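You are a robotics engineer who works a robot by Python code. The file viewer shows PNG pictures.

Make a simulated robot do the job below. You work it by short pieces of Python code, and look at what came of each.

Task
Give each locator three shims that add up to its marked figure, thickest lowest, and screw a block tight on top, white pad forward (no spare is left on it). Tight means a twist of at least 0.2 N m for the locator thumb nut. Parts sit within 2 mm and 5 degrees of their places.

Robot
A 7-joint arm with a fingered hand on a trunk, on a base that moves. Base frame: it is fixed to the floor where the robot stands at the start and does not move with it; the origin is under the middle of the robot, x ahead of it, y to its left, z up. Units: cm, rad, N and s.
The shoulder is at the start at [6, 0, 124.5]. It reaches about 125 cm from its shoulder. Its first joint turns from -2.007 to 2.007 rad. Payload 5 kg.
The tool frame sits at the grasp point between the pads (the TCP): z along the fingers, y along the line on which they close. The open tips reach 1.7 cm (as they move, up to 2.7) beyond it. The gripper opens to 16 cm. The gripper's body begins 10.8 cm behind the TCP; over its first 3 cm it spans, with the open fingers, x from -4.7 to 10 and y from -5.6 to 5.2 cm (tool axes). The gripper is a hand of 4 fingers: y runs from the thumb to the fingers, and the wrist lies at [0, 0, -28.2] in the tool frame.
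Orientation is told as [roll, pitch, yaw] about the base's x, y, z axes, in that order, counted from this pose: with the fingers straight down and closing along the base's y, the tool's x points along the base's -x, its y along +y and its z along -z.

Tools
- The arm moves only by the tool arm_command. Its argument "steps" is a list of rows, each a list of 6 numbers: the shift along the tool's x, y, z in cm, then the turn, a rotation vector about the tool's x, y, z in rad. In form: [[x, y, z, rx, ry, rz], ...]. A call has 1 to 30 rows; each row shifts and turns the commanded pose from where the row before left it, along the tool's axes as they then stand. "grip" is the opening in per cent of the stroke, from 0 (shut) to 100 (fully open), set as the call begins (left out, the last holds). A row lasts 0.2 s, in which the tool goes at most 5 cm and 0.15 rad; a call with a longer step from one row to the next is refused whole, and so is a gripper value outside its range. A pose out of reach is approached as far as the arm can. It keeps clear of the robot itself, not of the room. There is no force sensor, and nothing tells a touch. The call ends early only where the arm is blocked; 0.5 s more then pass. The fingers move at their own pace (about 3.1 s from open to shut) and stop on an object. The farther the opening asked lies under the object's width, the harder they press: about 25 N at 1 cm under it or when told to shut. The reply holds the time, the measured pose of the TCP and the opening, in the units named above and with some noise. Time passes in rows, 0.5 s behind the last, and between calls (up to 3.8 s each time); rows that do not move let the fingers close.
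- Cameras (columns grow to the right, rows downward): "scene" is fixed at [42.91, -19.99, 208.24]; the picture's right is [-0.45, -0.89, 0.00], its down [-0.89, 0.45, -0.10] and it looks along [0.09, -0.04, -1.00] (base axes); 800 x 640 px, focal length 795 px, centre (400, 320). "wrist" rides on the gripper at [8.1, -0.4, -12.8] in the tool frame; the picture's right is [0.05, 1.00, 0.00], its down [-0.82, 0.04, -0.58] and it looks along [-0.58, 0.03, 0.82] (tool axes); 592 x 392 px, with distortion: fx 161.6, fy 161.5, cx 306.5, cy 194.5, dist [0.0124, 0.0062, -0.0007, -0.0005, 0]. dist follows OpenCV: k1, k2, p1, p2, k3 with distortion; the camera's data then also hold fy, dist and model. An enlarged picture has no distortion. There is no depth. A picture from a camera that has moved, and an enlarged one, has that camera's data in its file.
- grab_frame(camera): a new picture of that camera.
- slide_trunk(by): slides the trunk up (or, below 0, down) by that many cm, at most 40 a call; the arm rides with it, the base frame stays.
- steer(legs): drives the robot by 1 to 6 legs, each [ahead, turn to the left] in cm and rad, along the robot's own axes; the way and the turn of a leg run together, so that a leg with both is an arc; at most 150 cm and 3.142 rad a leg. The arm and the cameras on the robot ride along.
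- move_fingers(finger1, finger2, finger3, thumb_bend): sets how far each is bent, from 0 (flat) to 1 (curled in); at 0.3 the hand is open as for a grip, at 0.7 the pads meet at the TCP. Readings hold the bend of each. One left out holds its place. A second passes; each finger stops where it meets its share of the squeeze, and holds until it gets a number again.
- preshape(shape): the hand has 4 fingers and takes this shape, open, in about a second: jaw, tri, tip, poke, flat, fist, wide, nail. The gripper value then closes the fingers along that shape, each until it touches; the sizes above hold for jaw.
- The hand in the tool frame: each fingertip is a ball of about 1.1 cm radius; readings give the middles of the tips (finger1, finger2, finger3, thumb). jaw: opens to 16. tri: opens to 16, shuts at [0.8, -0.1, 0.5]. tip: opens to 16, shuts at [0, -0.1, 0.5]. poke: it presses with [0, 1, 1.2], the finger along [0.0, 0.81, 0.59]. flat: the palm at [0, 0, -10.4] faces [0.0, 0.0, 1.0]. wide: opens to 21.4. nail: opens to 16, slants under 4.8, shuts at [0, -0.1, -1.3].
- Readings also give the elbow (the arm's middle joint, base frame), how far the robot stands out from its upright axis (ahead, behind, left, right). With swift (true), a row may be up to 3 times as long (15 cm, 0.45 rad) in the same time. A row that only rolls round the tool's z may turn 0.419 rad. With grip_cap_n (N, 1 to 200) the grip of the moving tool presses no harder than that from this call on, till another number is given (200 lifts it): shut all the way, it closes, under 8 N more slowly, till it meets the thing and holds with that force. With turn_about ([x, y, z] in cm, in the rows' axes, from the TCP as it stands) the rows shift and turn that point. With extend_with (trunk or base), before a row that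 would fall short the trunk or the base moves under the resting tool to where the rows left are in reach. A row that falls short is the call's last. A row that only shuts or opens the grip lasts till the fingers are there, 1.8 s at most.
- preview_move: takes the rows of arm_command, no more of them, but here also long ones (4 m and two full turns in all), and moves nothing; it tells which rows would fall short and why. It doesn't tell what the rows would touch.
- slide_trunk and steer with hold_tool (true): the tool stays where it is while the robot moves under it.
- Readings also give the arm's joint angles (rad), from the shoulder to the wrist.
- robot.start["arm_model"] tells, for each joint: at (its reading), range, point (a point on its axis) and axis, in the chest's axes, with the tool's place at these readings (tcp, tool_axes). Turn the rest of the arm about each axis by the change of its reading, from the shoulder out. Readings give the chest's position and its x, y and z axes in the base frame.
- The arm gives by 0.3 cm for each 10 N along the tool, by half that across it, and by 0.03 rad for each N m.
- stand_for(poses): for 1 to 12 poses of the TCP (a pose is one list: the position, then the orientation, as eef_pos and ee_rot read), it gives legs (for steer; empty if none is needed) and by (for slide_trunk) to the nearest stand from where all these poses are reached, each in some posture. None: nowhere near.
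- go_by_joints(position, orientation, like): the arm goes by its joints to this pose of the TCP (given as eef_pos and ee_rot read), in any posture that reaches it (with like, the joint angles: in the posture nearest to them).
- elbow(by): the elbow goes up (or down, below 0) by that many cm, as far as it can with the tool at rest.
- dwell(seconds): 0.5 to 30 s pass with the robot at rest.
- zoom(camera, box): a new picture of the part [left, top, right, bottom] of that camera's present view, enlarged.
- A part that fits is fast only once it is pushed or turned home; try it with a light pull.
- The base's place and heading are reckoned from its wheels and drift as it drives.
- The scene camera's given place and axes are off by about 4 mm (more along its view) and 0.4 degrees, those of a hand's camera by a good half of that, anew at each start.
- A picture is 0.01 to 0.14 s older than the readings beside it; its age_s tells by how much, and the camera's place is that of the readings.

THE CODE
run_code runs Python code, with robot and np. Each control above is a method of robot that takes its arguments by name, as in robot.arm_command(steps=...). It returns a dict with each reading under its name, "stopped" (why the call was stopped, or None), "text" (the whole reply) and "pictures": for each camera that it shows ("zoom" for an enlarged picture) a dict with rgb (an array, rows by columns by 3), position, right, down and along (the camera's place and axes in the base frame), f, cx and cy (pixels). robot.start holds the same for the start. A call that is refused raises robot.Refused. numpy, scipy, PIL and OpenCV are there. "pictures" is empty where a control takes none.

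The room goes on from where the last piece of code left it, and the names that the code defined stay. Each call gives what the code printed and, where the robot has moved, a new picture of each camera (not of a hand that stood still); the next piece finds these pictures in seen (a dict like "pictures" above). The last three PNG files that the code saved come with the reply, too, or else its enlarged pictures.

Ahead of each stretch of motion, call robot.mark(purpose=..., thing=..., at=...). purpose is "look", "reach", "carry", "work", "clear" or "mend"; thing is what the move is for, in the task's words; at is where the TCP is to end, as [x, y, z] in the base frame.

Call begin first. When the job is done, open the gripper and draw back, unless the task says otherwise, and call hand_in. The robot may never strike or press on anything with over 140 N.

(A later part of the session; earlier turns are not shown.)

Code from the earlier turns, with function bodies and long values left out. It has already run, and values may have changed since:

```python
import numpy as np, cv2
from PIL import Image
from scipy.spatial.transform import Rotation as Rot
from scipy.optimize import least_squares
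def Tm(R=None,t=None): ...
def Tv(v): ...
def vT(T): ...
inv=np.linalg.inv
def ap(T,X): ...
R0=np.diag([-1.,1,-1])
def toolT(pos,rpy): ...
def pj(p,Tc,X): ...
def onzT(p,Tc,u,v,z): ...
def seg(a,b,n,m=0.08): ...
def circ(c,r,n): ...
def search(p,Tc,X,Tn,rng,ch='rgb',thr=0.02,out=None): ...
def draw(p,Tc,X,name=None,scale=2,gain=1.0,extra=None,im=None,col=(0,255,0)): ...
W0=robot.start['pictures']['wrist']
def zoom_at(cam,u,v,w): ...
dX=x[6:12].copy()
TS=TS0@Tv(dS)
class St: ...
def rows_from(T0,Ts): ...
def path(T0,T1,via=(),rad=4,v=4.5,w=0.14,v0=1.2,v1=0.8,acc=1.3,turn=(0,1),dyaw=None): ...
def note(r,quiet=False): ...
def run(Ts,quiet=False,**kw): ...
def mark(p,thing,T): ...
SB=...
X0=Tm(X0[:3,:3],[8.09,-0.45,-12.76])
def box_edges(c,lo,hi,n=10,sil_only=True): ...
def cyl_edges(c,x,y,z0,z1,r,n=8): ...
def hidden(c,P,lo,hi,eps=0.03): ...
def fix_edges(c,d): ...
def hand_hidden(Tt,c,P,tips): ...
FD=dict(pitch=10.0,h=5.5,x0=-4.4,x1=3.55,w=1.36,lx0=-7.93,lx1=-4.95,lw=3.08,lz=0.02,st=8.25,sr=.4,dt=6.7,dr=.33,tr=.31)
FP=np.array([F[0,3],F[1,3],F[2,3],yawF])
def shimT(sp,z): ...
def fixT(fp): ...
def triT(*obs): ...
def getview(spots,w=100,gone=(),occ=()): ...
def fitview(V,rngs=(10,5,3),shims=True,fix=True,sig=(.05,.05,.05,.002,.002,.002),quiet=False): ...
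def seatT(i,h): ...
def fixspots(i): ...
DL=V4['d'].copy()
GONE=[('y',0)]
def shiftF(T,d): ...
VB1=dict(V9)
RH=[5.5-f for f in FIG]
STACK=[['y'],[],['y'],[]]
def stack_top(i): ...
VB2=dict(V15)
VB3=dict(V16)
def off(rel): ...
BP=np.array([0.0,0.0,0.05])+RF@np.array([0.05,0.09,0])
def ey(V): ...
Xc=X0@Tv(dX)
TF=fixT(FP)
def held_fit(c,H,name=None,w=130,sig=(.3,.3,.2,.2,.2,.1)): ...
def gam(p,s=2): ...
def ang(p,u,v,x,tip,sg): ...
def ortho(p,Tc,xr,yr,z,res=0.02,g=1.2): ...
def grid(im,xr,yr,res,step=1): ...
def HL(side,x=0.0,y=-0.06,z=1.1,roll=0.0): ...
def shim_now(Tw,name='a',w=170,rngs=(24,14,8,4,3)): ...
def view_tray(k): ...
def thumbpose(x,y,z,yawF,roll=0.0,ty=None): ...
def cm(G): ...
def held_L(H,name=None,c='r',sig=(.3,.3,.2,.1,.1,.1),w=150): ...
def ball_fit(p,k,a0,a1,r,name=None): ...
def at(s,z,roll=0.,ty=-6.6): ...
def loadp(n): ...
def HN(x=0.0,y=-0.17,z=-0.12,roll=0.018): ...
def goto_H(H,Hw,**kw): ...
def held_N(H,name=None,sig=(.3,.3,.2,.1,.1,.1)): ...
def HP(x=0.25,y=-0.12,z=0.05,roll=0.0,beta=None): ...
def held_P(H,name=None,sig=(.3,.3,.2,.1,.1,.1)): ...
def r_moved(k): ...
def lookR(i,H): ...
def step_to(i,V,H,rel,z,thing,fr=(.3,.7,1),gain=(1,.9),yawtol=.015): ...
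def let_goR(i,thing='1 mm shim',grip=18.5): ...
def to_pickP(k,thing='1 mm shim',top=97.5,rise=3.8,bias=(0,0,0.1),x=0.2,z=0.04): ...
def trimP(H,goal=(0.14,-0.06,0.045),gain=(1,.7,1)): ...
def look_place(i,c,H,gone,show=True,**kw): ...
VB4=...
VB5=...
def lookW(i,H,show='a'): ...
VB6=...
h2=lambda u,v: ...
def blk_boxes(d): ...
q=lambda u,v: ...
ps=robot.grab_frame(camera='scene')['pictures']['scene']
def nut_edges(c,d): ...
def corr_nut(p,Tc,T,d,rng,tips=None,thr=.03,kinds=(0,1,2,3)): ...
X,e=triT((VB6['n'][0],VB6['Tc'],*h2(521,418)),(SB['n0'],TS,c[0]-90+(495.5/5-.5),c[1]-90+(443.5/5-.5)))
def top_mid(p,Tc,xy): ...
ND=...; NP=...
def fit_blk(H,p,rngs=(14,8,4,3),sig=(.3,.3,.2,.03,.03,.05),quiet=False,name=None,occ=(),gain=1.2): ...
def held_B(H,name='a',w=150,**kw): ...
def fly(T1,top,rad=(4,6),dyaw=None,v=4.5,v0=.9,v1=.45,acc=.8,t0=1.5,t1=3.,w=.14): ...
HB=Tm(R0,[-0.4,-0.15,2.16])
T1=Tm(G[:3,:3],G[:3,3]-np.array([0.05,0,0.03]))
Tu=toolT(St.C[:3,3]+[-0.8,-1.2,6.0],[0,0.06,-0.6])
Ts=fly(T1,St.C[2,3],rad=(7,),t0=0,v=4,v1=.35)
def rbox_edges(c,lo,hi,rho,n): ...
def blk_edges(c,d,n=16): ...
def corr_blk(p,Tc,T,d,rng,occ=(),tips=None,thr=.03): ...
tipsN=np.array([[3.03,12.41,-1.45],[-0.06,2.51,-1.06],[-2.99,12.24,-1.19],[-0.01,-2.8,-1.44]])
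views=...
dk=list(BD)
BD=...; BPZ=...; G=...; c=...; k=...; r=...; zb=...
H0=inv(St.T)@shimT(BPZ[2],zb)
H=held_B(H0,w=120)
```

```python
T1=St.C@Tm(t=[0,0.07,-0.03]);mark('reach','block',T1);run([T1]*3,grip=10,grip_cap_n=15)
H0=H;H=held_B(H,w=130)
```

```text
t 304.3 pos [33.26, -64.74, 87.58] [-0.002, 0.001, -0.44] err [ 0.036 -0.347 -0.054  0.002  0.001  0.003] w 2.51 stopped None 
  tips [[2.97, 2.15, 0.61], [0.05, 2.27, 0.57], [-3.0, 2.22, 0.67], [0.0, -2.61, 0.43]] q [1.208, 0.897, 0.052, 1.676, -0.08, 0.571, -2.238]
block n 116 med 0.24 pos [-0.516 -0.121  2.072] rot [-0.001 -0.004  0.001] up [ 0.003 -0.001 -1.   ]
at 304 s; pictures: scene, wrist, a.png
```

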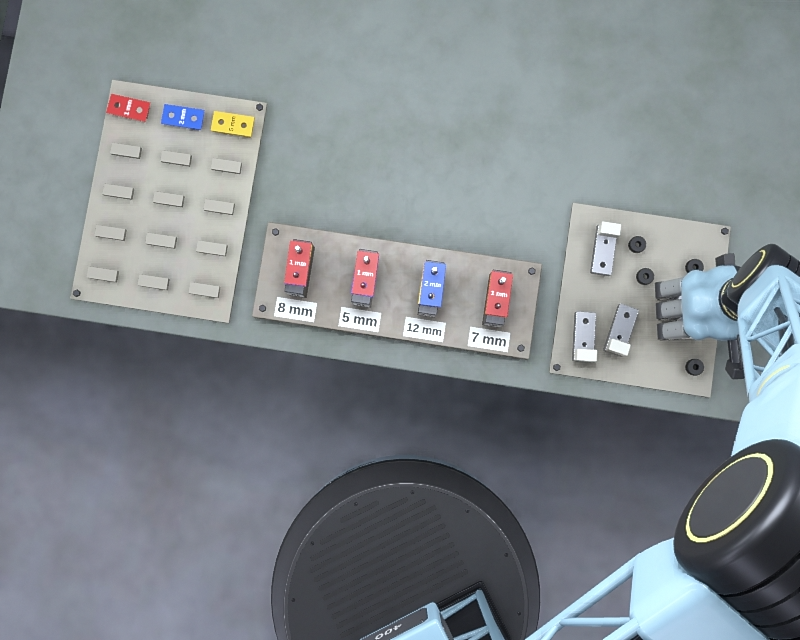

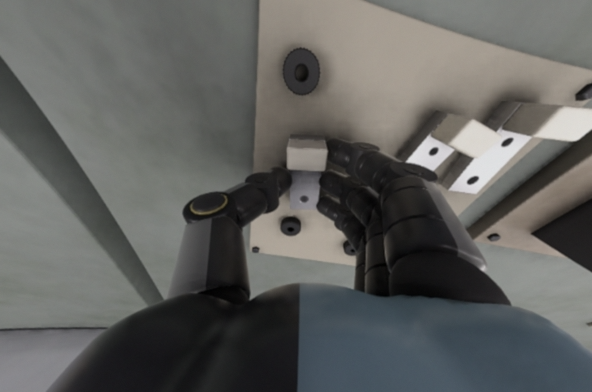

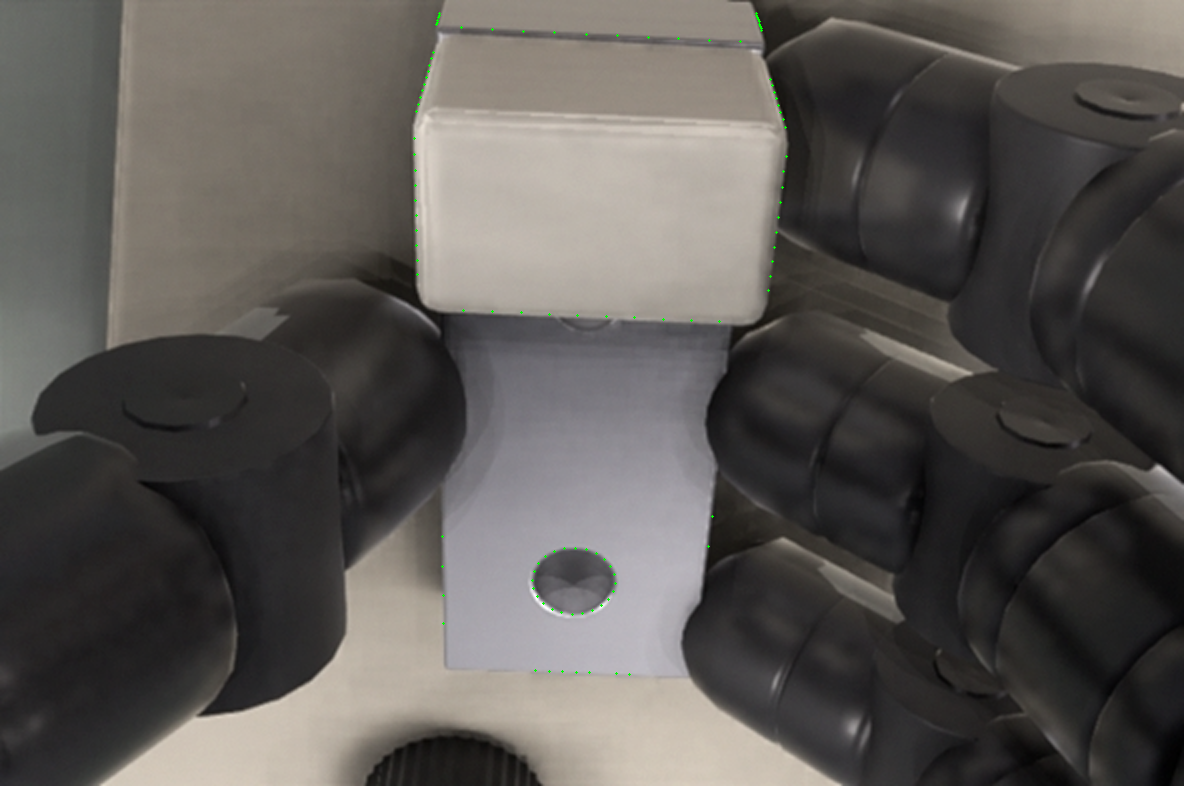

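```python
def blk_occ(T): return [(T,*b) for b in blk_boxes(BD)]
BLK={}
def fix_occ(): return [(seatT(j,0),(-3.2,-1.6,RH[j]),(3.2,1.6,stack_top(j))) for j in range(4) if STACK[j]]+[o for j in BLK for o in blk_occ(BLK[j])]
def lookB(i,H,w=140,sig=(.15,.15,.1,.02,.02,.03)):
    V=getview(fixspots(i)[1:],gone=GONE);c=pj(W0,Xc,ap(H,[-.6,0,1.4]))[0];p=zoom_at('wrist',c[0],c[1],w)
    V['pics'].append(p);V['d']=DL.copy();V['occ']=blk_occ(V['T']@Tv(V['d'])@H)+fix_occ()
    fitview(V,sig=(.2,.2,.2,.003,.003,.003),rngs=(14,7,4,3))
    H2=fit_blk(H,p,rngs=(8,4,3),sig=sig);rel=inv(seatT(i,0))@V['A']@H2
    print('in fixture',vT(rel),'stud hole',off(rel),'dowel hole',ap(rel,[-1.8,0,0])+[1.8,0,0])
    im=draw(p,Xc,ap(H2,blk_edges(ap(inv(H2),Xc[:3,3]),BD)[0]),None,2,1.3)
    draw(p,V['Tc'],ap(fixT(FP),fix_edges(ap(inv(fixT(FP)),V['Tc'][:3,3]),FD)[0]),'a',2,im=im,col=(255,0,255))
    return V,H2,rel
def carryB(i,H,gap=.45,top=100.5,dyaw=None,bias=BP,t0=2.5):
    G=seatT(i,FD['st']+gap)@inv(H);T1=Tm(G[:3,:3],G[:3,3]-bias)
    Ts=fly(T1,top,rad=(7,4),v0=1.0,v1=.5,acc=.7,v=4.2,t0=t0,t1=2,dyaw=dyaw);mark('carry','block',T1);print('rows',len(Ts));return run(Ts)
C=St.C.copy();Ts=[Tm(t=[0,0,d])@C for d in (.3,1.0)];mark('carry','block',Ts[-1]);run(Ts,quiet=True)
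H0=H;H=held_B(H,name=None,w=130);e=vT(inv(H0)@H);print('slip',e)
if np.abs(e[:3]).max()<.12 and np.abs(e[3:]).max()<.04:
    i=0;carryB(i,H);H0=H;V,H,rel=lookB(i,H);print('slip',vT(inv(H0)@H))
```

```text
block n 107 med 0.25 pos [-0.535 -0.145  2.111] rot [-0.01   0.016 -0.004] up [-0.013  0.009 -1.   ]
slip [ 0.019 -0.024 -0.039 -0.01   0.016 -0.004]
rows 22
t 310.1 pos [65.59, -14.51, 97.24] [0.014, -0.013, -0.614] err [-0.004 -0.168 -0.07  -0.005 -0.    -0.003] w 2.52 stopped None 
  tips [[2.99, 2.22, 0.58], [0.05, 2.27, 0.57], [-3.05, 2.23, 0.63], [0.0, -2.61, 0.43]] q [0.251, 0.63, 0.012, 1.957, 0.0, 0.538, -1.197]
view n 308 med 0.3 d [ 0.076  0.07   0.053 -0.     0.001 -0.001] act [ 65.652 -14.363  97.166] [ 0.015 -0.012 -0.615]
block n 136 med 0.22 pos [-0.584 -0.128  2.118] rot [ 0.021 -0.029 -0.002] up [ 0.016 -0.012 -1.   ]
in fixture [-0.033 -0.071  8.678  0.027 -0.029  0.   ] stud hole [-0.034 -0.071  8.73 ] dowel hole [-0.032 -0.071  8.627]
slip [ 0.049  0.017 -0.006  0.021 -0.029 -0.002]
at 310 s; pictures: scene, wrist, a.png
```

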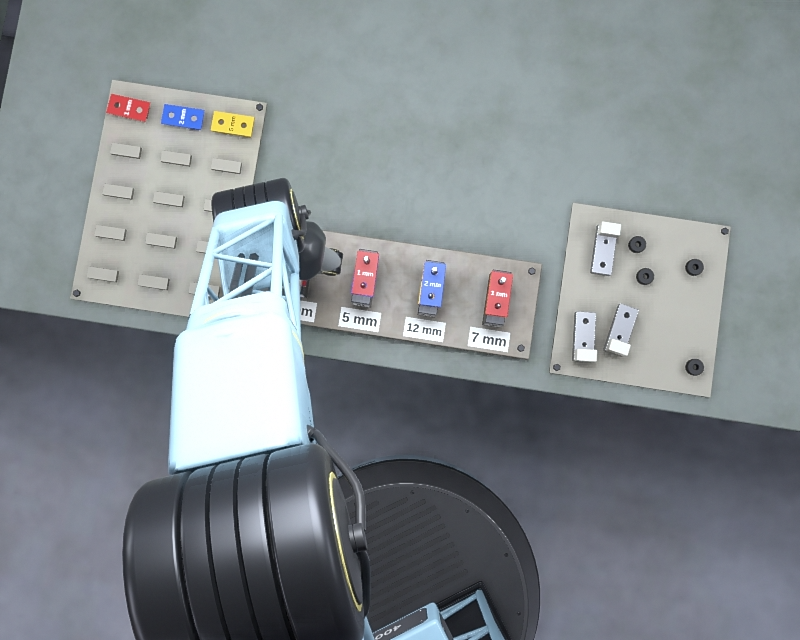

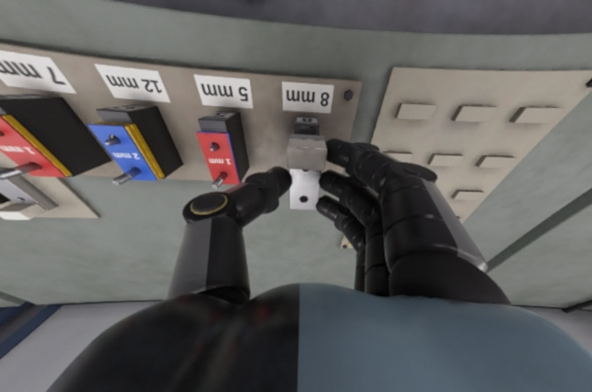

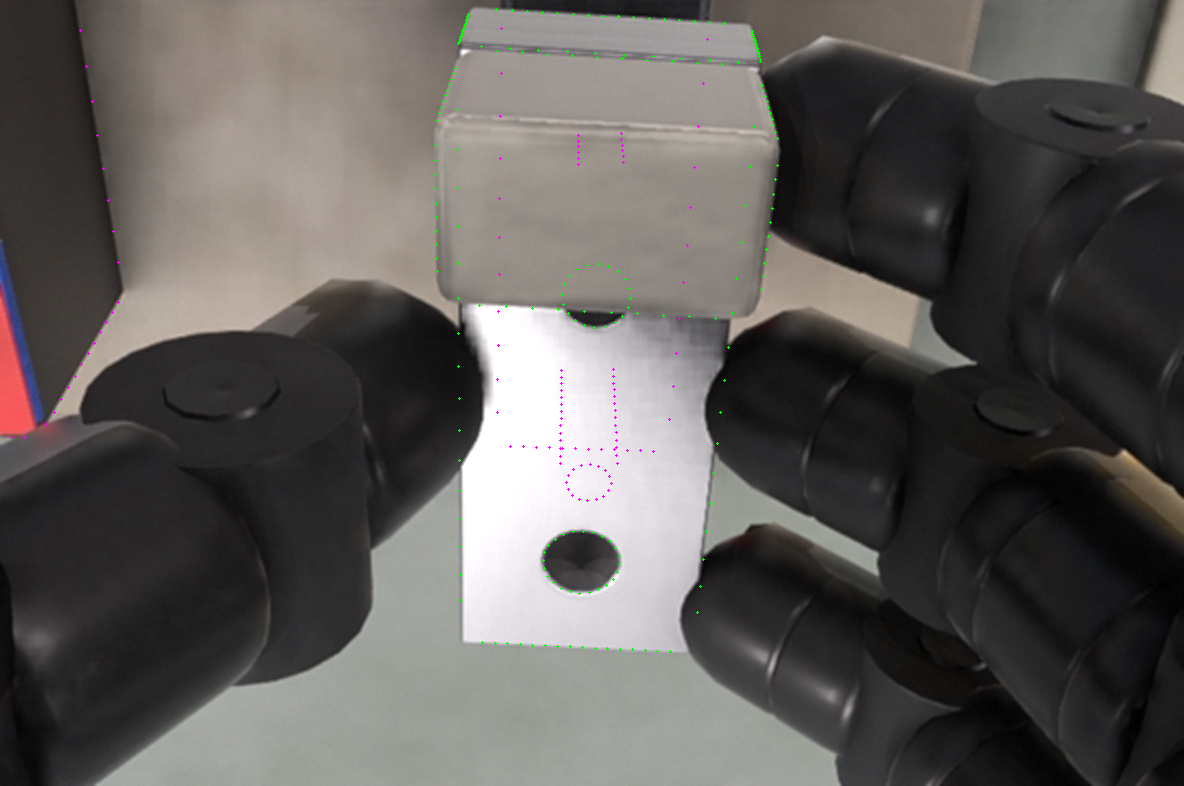

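```python
def blk_pics(H,w=76):
    return [zoom_at('wrist',*pj(W0,Xc,ap(H,q))[0],w) for q in ([-4.0,0,2.4],[-2.6,0,3.4],[1.6,0,1.4])]
def fit_blk2(H,pics,rngs=(12,6,4),sig=(.15,.15,.1,.02,.02,.03),quiet=False,name=None,bottom=True):
    x=np.zeros(6);T0=H.copy()
    for rng in rngs:
        T=T0@Tv(x);cc=ap(inv(T),Xc[:3,3]);P,Tn,K=blk_edges(cc,BD,24);Pw=ap(T,P);bx=blk_boxes(BD)
        vis=~(hidden(cc,P,*bx[1],-0.03)&(K!=1)&(P[:,0]>BD['xf']+.1))&~((K==1)&(P[:,2]<BD['t']+.25))&~hand_hidden(np.eye(4),Xc[:3,3],Pw,St.tips)
        if not bottom: vis&=P[:,2]>.1
        G=[]
        for p in pics:
            uv,nn,g,ok=search(p,Xc,Pw,Tn@T[:3,:3].T,rng,'rgb',.03);ok&=vis;G.append((p,P[ok],uv[ok],nn[ok],np.where(K[ok]==1,.7,1.)))
        def f(x):
            T=T0@Tv(x);res=np.concatenate([((pj(p,Xc,ap(T,P))-uv)*nn).sum(1) for p,P,uv,nn,w in G]);wt=np.concatenate([g[4] for g in G]);sc=max(1.,rng/4)
            return np.r_[.6*wt*np.sign(res)*sc*np.sqrt(np.log1p((res/sc)**2)),x/np.array(sig)]
        r=least_squares(f,x,x_scale='jac');x=r.x
    T=T0@Tv(x)
    if not quiet: print('block n',len(r.fun),'med',(np.median(abs(r.fun))/.6).round(2),'pos',T[:3,3].round(3),'up',T[:3,2].round(3),'long',T[:3,0].round(3))
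    if name: Image.fromarray(np.vstack([draw(p,Xc,ap(T,P),None,1.5,1.25) for p,P,*_ in (G[0],G[-1])])).save(name+'.png')
    return T
for _ in range(2):
    H2=fit_blk2(H,blk_pics(H),name='b');rel=inv(seatT(i,0))@V['A']@H2;print(vT(rel),off(rel))
```

```text
block n 230 med 0.31 pos [-0.584 -0.118  2.122] up [ 0.016 -0.014 -1.   ] long [-1.    -0.003 -0.016]
[-0.033 -0.062  8.674  0.028 -0.029  0.001] [-0.033 -0.06   8.726]
block n 229 med 0.32 pos [-0.584 -0.12   2.123] up [ 0.016 -0.014 -1.   ] long [-1.    -0.004 -0.016]
[-0.033 -0.064  8.673  0.028 -0.029  0.001] [-0.033 -0.063  8.725]
at 310 s; pictures: b.png
```

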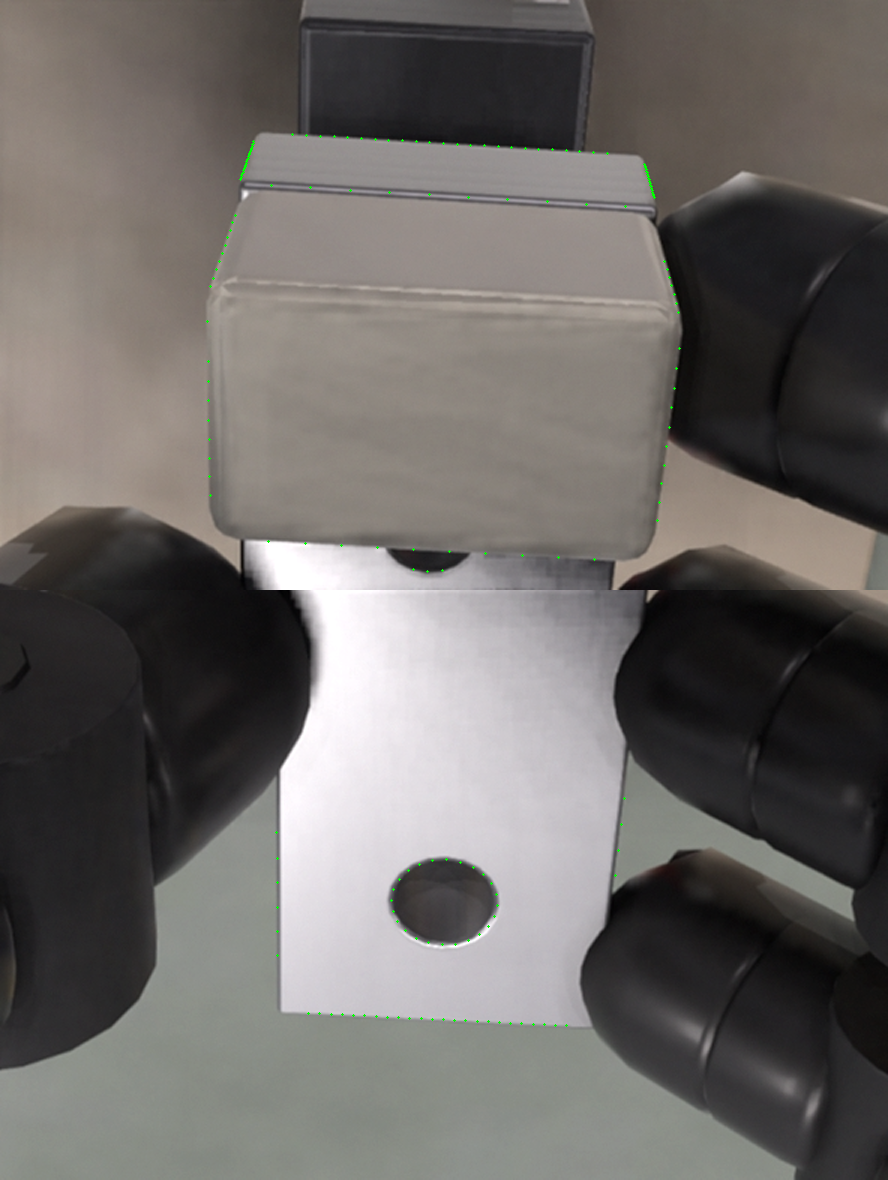

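```python
def lookB(i,H,sig=(.15,.15,.1,.02,.02,.03),show=True):
    V=getview(fixspots(i)[1:],gone=GONE);c=pj(W0,Xc,ap(H,[-.6,0,1.4]))[0];p=zoom_at('wrist',c[0],c[1],150)
    V['pics'].append(p);V['d']=DL.copy();V['occ']=blk_occ(V['T']@Tv(V['d'])@H)+fix_occ()
    fitview(V,sig=(.2,.2,.2,.003,.003,.003),rngs=(14,7,4,3))
    H2=fit_blk(H,p,rngs=(10,5),sig=sig,quiet=True);H2=fit_blk2(H2,blk_pics(H2),rngs=(8,5,4),sig=sig);rel=inv(seatT(i,0))@V['A']@H2
    print('in fixture',vT(rel),'stud hole',off(rel),'dowel hole',ap(rel,[-1.8,0,0])+[1.8,0,0],'\n   slip',vT(inv(H)@H2))
    if show:
        im=draw(p,Xc,ap(H2,blk_edges(ap(inv(H2),Xc[:3,3]),BD)[0]),None,2,1.3)
        draw(p,V['Tc'],ap(fixT(FP),fix_edges(ap(inv(fixT(FP)),V['Tc'][:3,3]),FD)[0]),'a',2,im=im,col=(255,0,255))
    return V,H2,rel
def moveB(i,rel,z,fr,gl=.9,gr=.8,tol=.02,rtol=.008,lead=1,thing='block'):
    o=off(rel);d=-o[:2]*gl*(abs(o[:2])>tol);e=vT(rel)[3:];e=-e*gr*(abs(e)>rtol);S=seatT(i,0);q=ap(S@rel,[1.8,0,0]);L=o[2]-z;Ts=[]
    for n,s in enumerate(fr):
        g=min(1,(n+1)/lead);M=Tm(t=q+S[:3,:3]@np.r_[d*g,-L*s])@Tm(Rot.from_rotvec(S[:3,:3]@e*g).as_matrix())@Tm(t=-q);Ts.append(M@St.C)
    mark('carry',thing,Ts[-1]);return run(Ts,quiet=True)
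H=H2
moveB(i,rel,8.2,(.3,1));V,H,rel=lookB(i,H)
```

```text
view n 290 med 0.29 d [ 0.173  0.051  0.095 -0.001  0.002 -0.001] act [ 65.803 -14.226  96.73 ] [-0.014  0.01  -0.615]
block n 226 med 0.28 pos [-0.584 -0.117  2.124] up [ 0.016 -0.015 -1.   ] long [-1.    -0.004 -0.016]
in fixture [-0.036  0.079  8.226  0.002 -0.007  0.   ] stud hole [-0.036  0.079  8.238] dowel hole [-0.036  0.078  8.214] 
   slip [-0.001  0.003 -0.002  0.001  0.     0.   ]
at 311 s; pictures: scene, wrist, a.png
```

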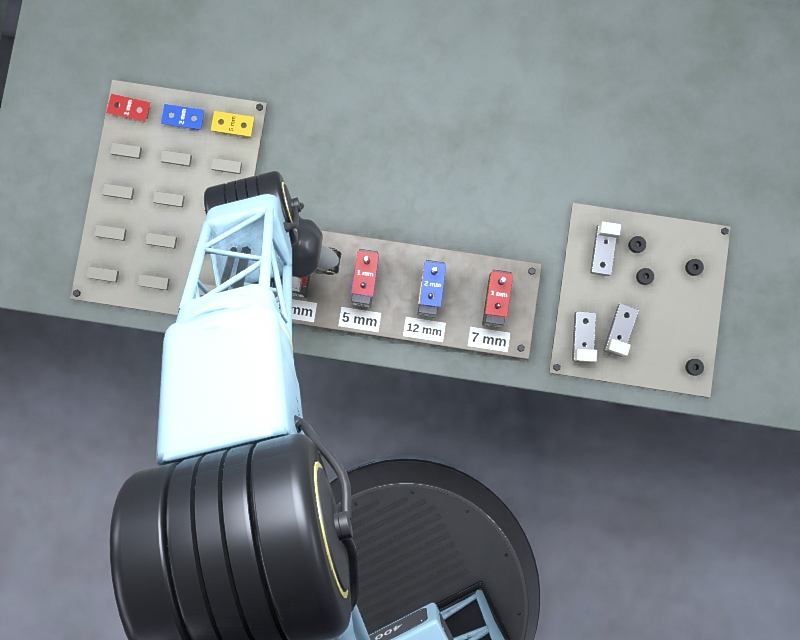

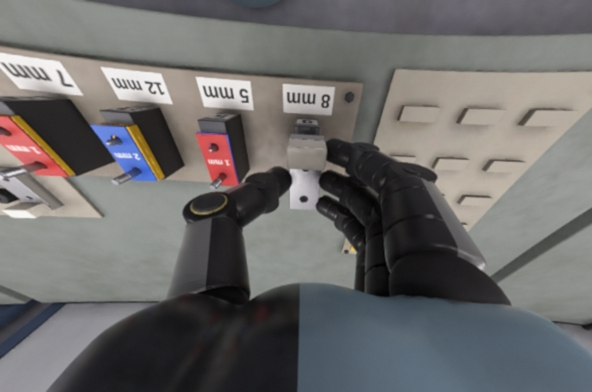

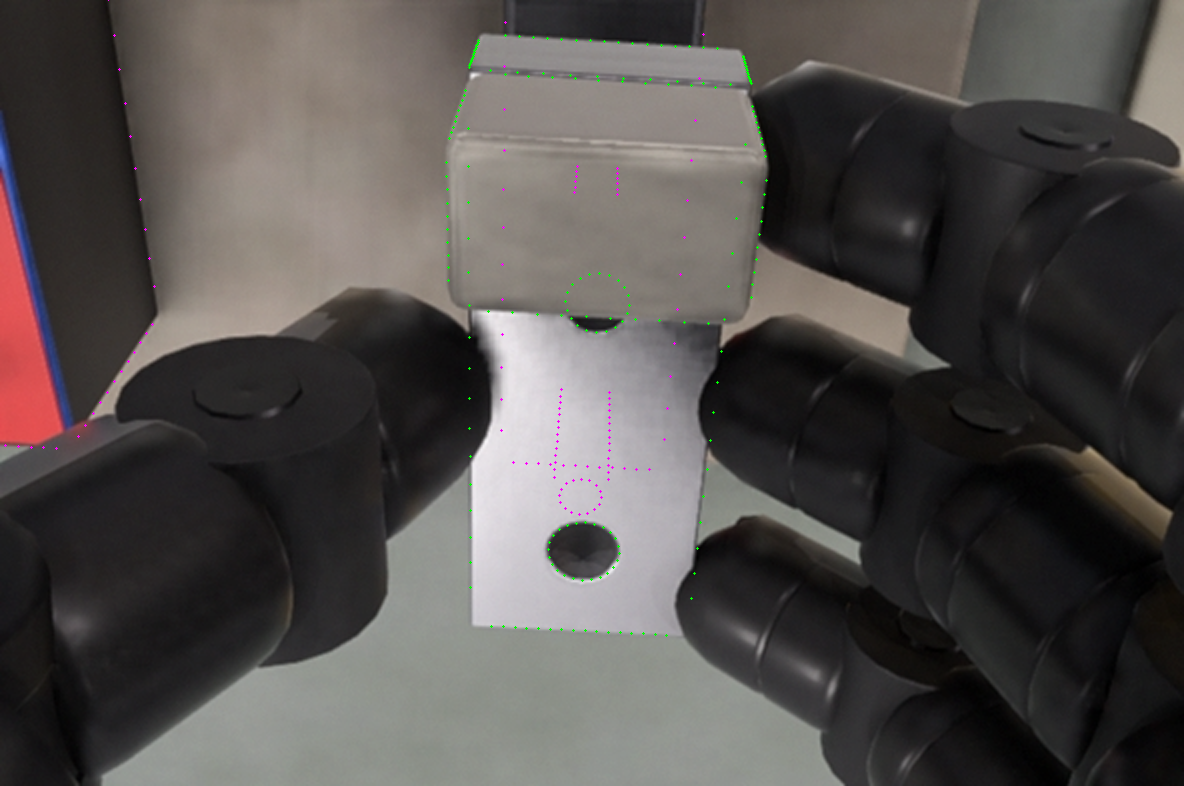

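```python
moveB(i,rel,7.05,(.06,.3,.65,1),gl=.85);V,H,rel=lookB(i,H)
```

```text
view n 270 med 0.32 d [ 0.017  0.02   0.078 -0.001  0.002  0.   ] act [ 65.808 -14.39   95.514] [-0.014  0.01  -0.615]
block n 223 med 0.24 pos [-0.579 -0.137  2.123] up [ 0.016 -0.017 -1.   ] long [-1.    -0.009 -0.016]
in fixture [ 0.058 -0.075  7.012  0.002 -0.006 -0.005] stud hole [ 0.058 -0.084  7.023] dowel hole [ 0.058 -0.065  7.001] 
   slip [-0.005 -0.02   0.002  0.002  0.    -0.006]
at 312 s; pictures: scene, wrist, a.png
```

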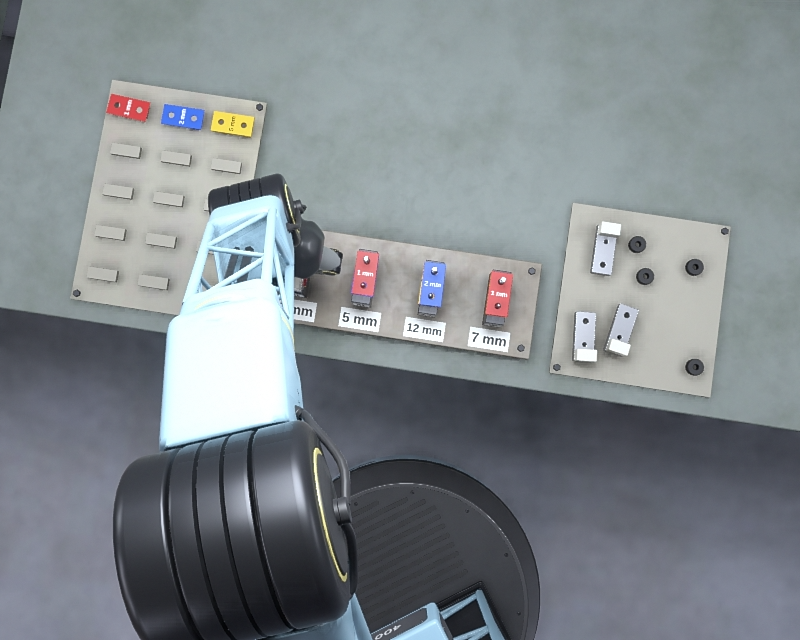

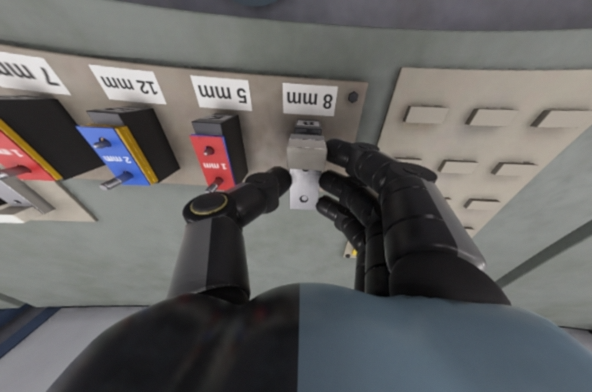

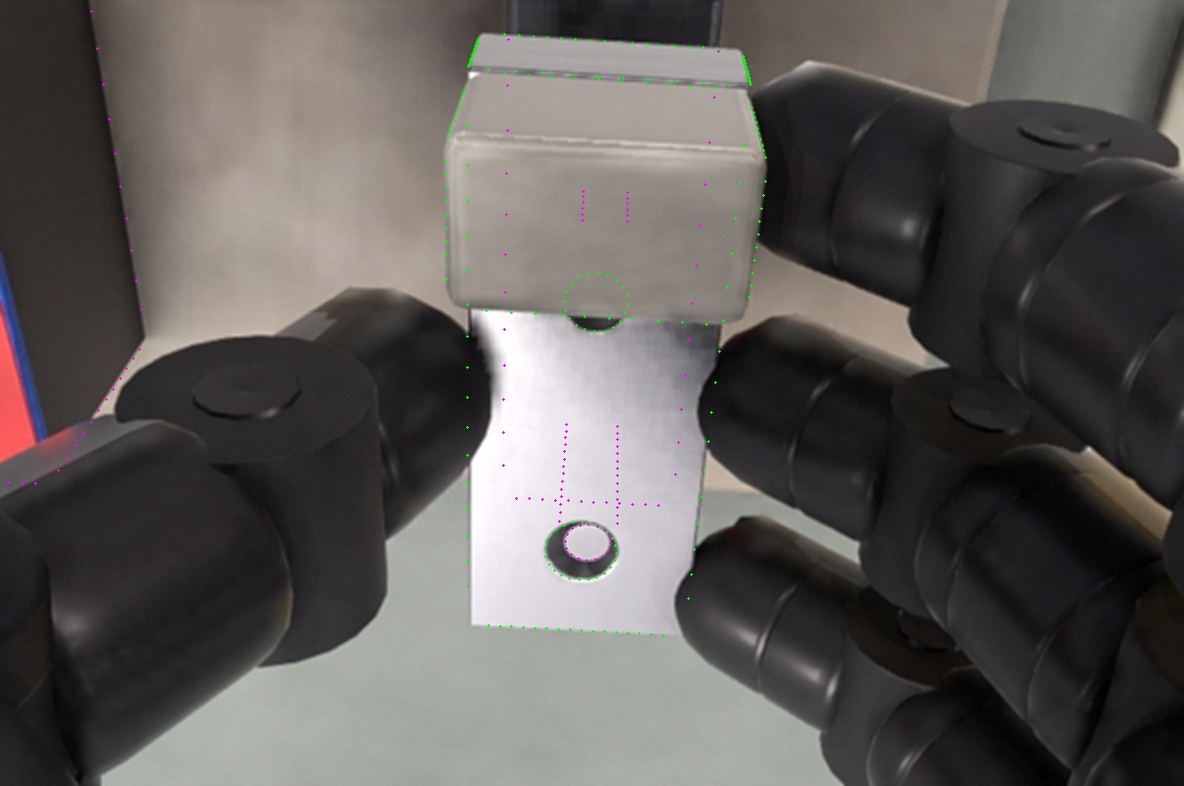

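```python
moveB(i,rel,6.5,(.1,.5,1),gl=.55);V,H,rel=lookB(i,H)
```

```text
view n 268 med 0.34 d [ 0.117  0.074  0.073 -0.     0.003  0.001] act [ 65.789 -14.362  95.375] [-0.014  0.006 -0.615]
block n 231 med 0.3 pos [-0.6   -0.147  2.044] up [ 0.043 -0.018 -0.999] long [-0.999 -0.013 -0.042]
in fixture [ 0.057 -0.069  6.954  0.005 -0.037 -0.008] stud hole [ 0.056 -0.084  7.02 ] dowel hole [ 0.058 -0.054  6.887] 
   slip [ 0.023 -0.009  0.078  0.002 -0.027 -0.003]
at 313 s; pictures: scene, wrist, a.png
```

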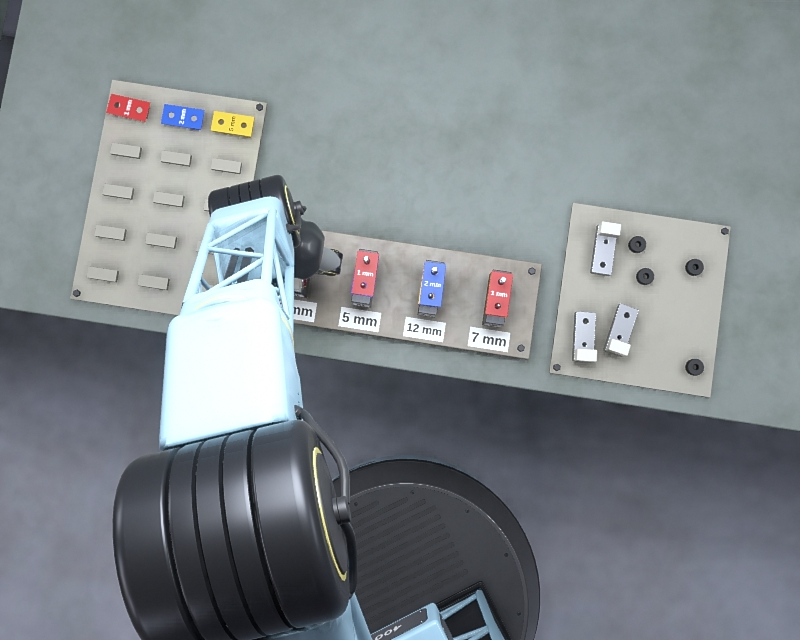

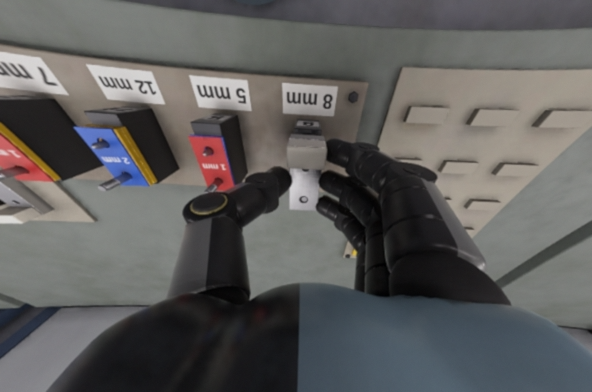

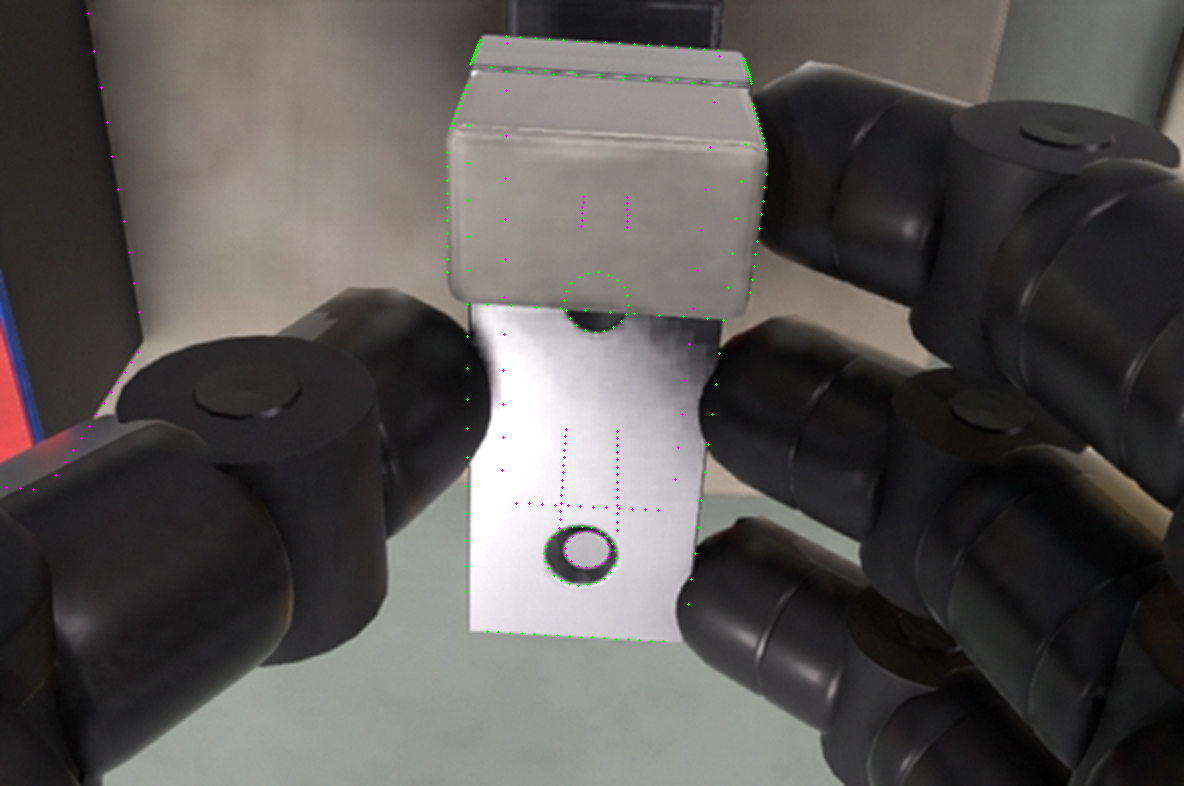

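```python
C=St.C.copy();Ts=[shiftF(C,[0,0,.35]),shiftF(C,[-0.02,0.03,.56])];mark('mend','block',Ts[-1]);run(Ts,quiet=True);V,H,rel=lookB(i,H)
```

```text
view n 264 med 0.31 d [ 0.072  0.143  0.179 -0.001  0.002 -0.   ] act [ 65.792 -14.363  95.501] [-0.014  0.007 -0.615]
block n 230 med 0.34 pos [-0.591 -0.138  2.145] up [ 0.02  -0.033 -0.999] long [-1.    -0.008 -0.02 ]
in fixture [ 0.048 -0.063  6.979  0.019 -0.013 -0.004] stud hole [ 0.048 -0.07   7.002] dowel hole [ 0.048 -0.055  6.955] 
   slip [-0.013  0.007 -0.1    0.015  0.022  0.004]
at 313 s; pictures: scene, wrist, a.png
```

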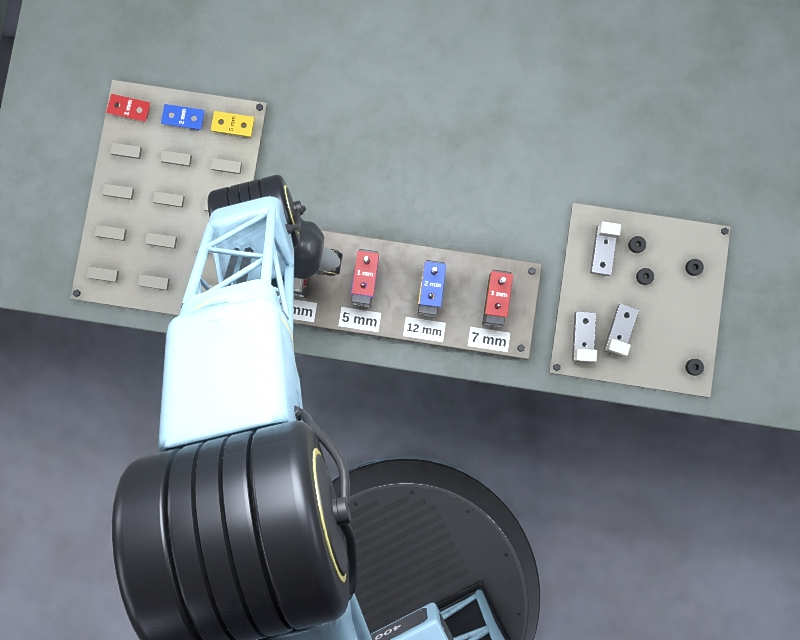

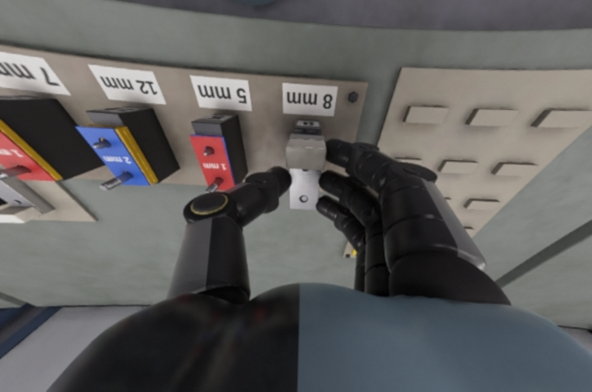

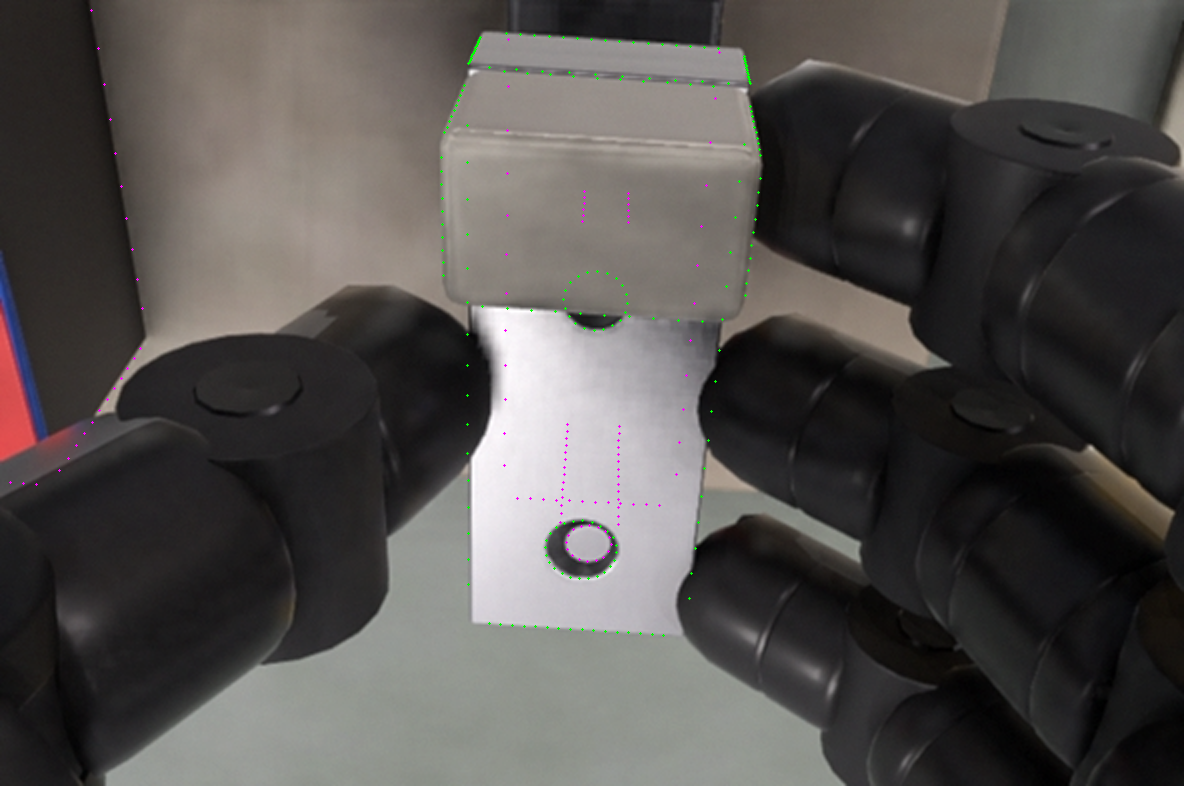

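```python
def shiftB(i,rel,d,rot=(0,0,0),fr=(1,),lead=1,purpose='carry',thing='block',at=(1.8,0,.7)):
    S=seatT(i,0);q=ap(S@rel,at);d=np.array(d,float);Ts=[]
    for n,s in enumerate(fr):
        g=min(1,(n+1)/lead);M=Tm(t=q+S[:3,:3]@np.r_[d[:2]*g,d[2]*s])@Tm(Rot.from_rotvec(S[:3,:3]@np.array(rot,float)*g).as_matrix())@Tm(t=-q);Ts.append(M@St.C)
    mark(purpose,thing,Ts[-1]);return run(Ts,quiet=True)
shiftB(i,rel,(-0.05,0.06,0.06),(-0.012,0.01,0),purpose='mend');V,H,rel=lookB(i,H)
```

```text
view n 270 med 0.3 d [-0.041  0.016  0.015 -0.001  0.001  0.002] act [ 65.783 -14.222  95.638] [-0.025  0.024 -0.615]
block n 226 med 0.32 pos [-0.59  -0.117  2.155] up [ 0.017 -0.039 -0.999] long [-1.    -0.004 -0.017]
in fixture [-0.079  0.045  7.097  0.014  0.007  0.001] stud hole [-0.079  0.046  7.086] dowel hole [-0.079  0.043  7.109] 
   slip [-0.002  0.02  -0.011  0.006  0.003  0.004]
at 314 s; pictures: scene, wrist, a.png
```

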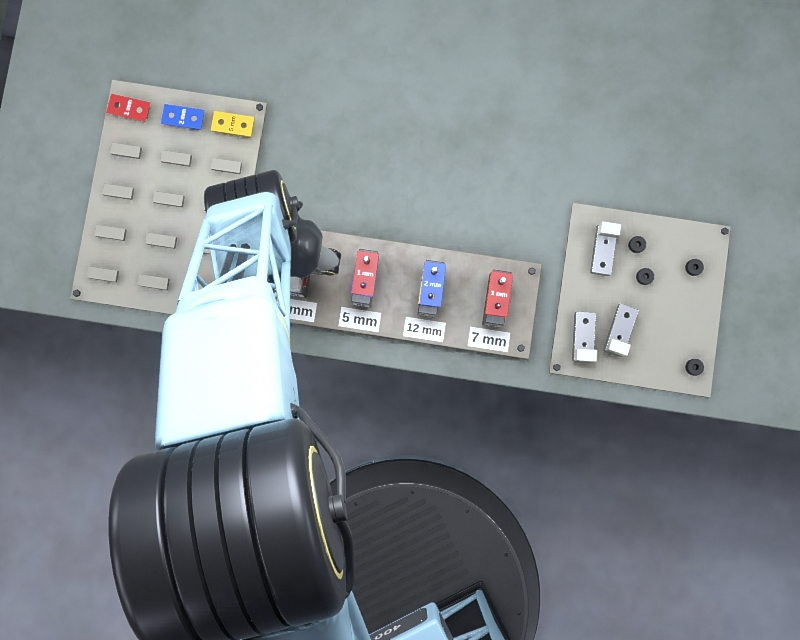

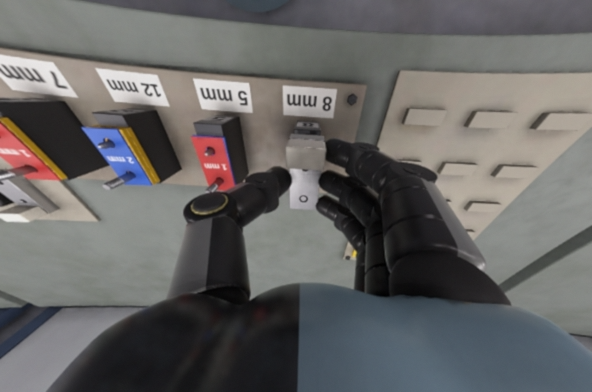

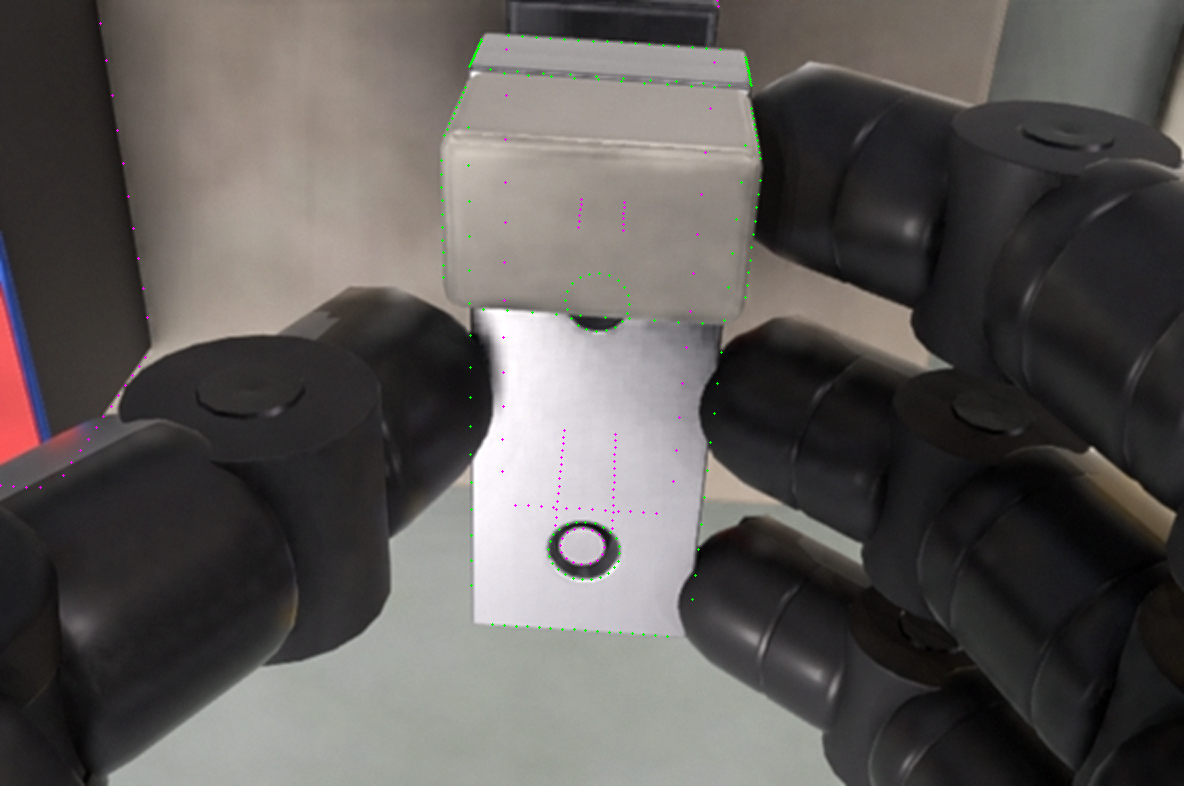

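```python
shiftB(i,rel,(0.04,-0.035,-0.6),fr=(.12,.5,1));V,H,rel=lookB(i,H)
```

```text
view n 273 med 0.32 d [ 0.087  0.125  0.029 -0.001  0.003 -0.   ] act [ 65.8   -14.232  94.964] [-0.026  0.024 -0.616]
block n 224 med 0.29 pos [-0.591 -0.119  2.171] up [ 0.017 -0.045 -0.999] long [-1.    -0.005 -0.017]
in fixture [-0.059  0.041  6.408  0.018  0.007 -0.001] stud hole [-0.059  0.04   6.396] dowel hole [-0.059  0.042  6.42 ] 
   slip [ 0.001 -0.002 -0.016  0.006  0.    -0.001]
at 315 s; pictures: scene, wrist, a.png
```

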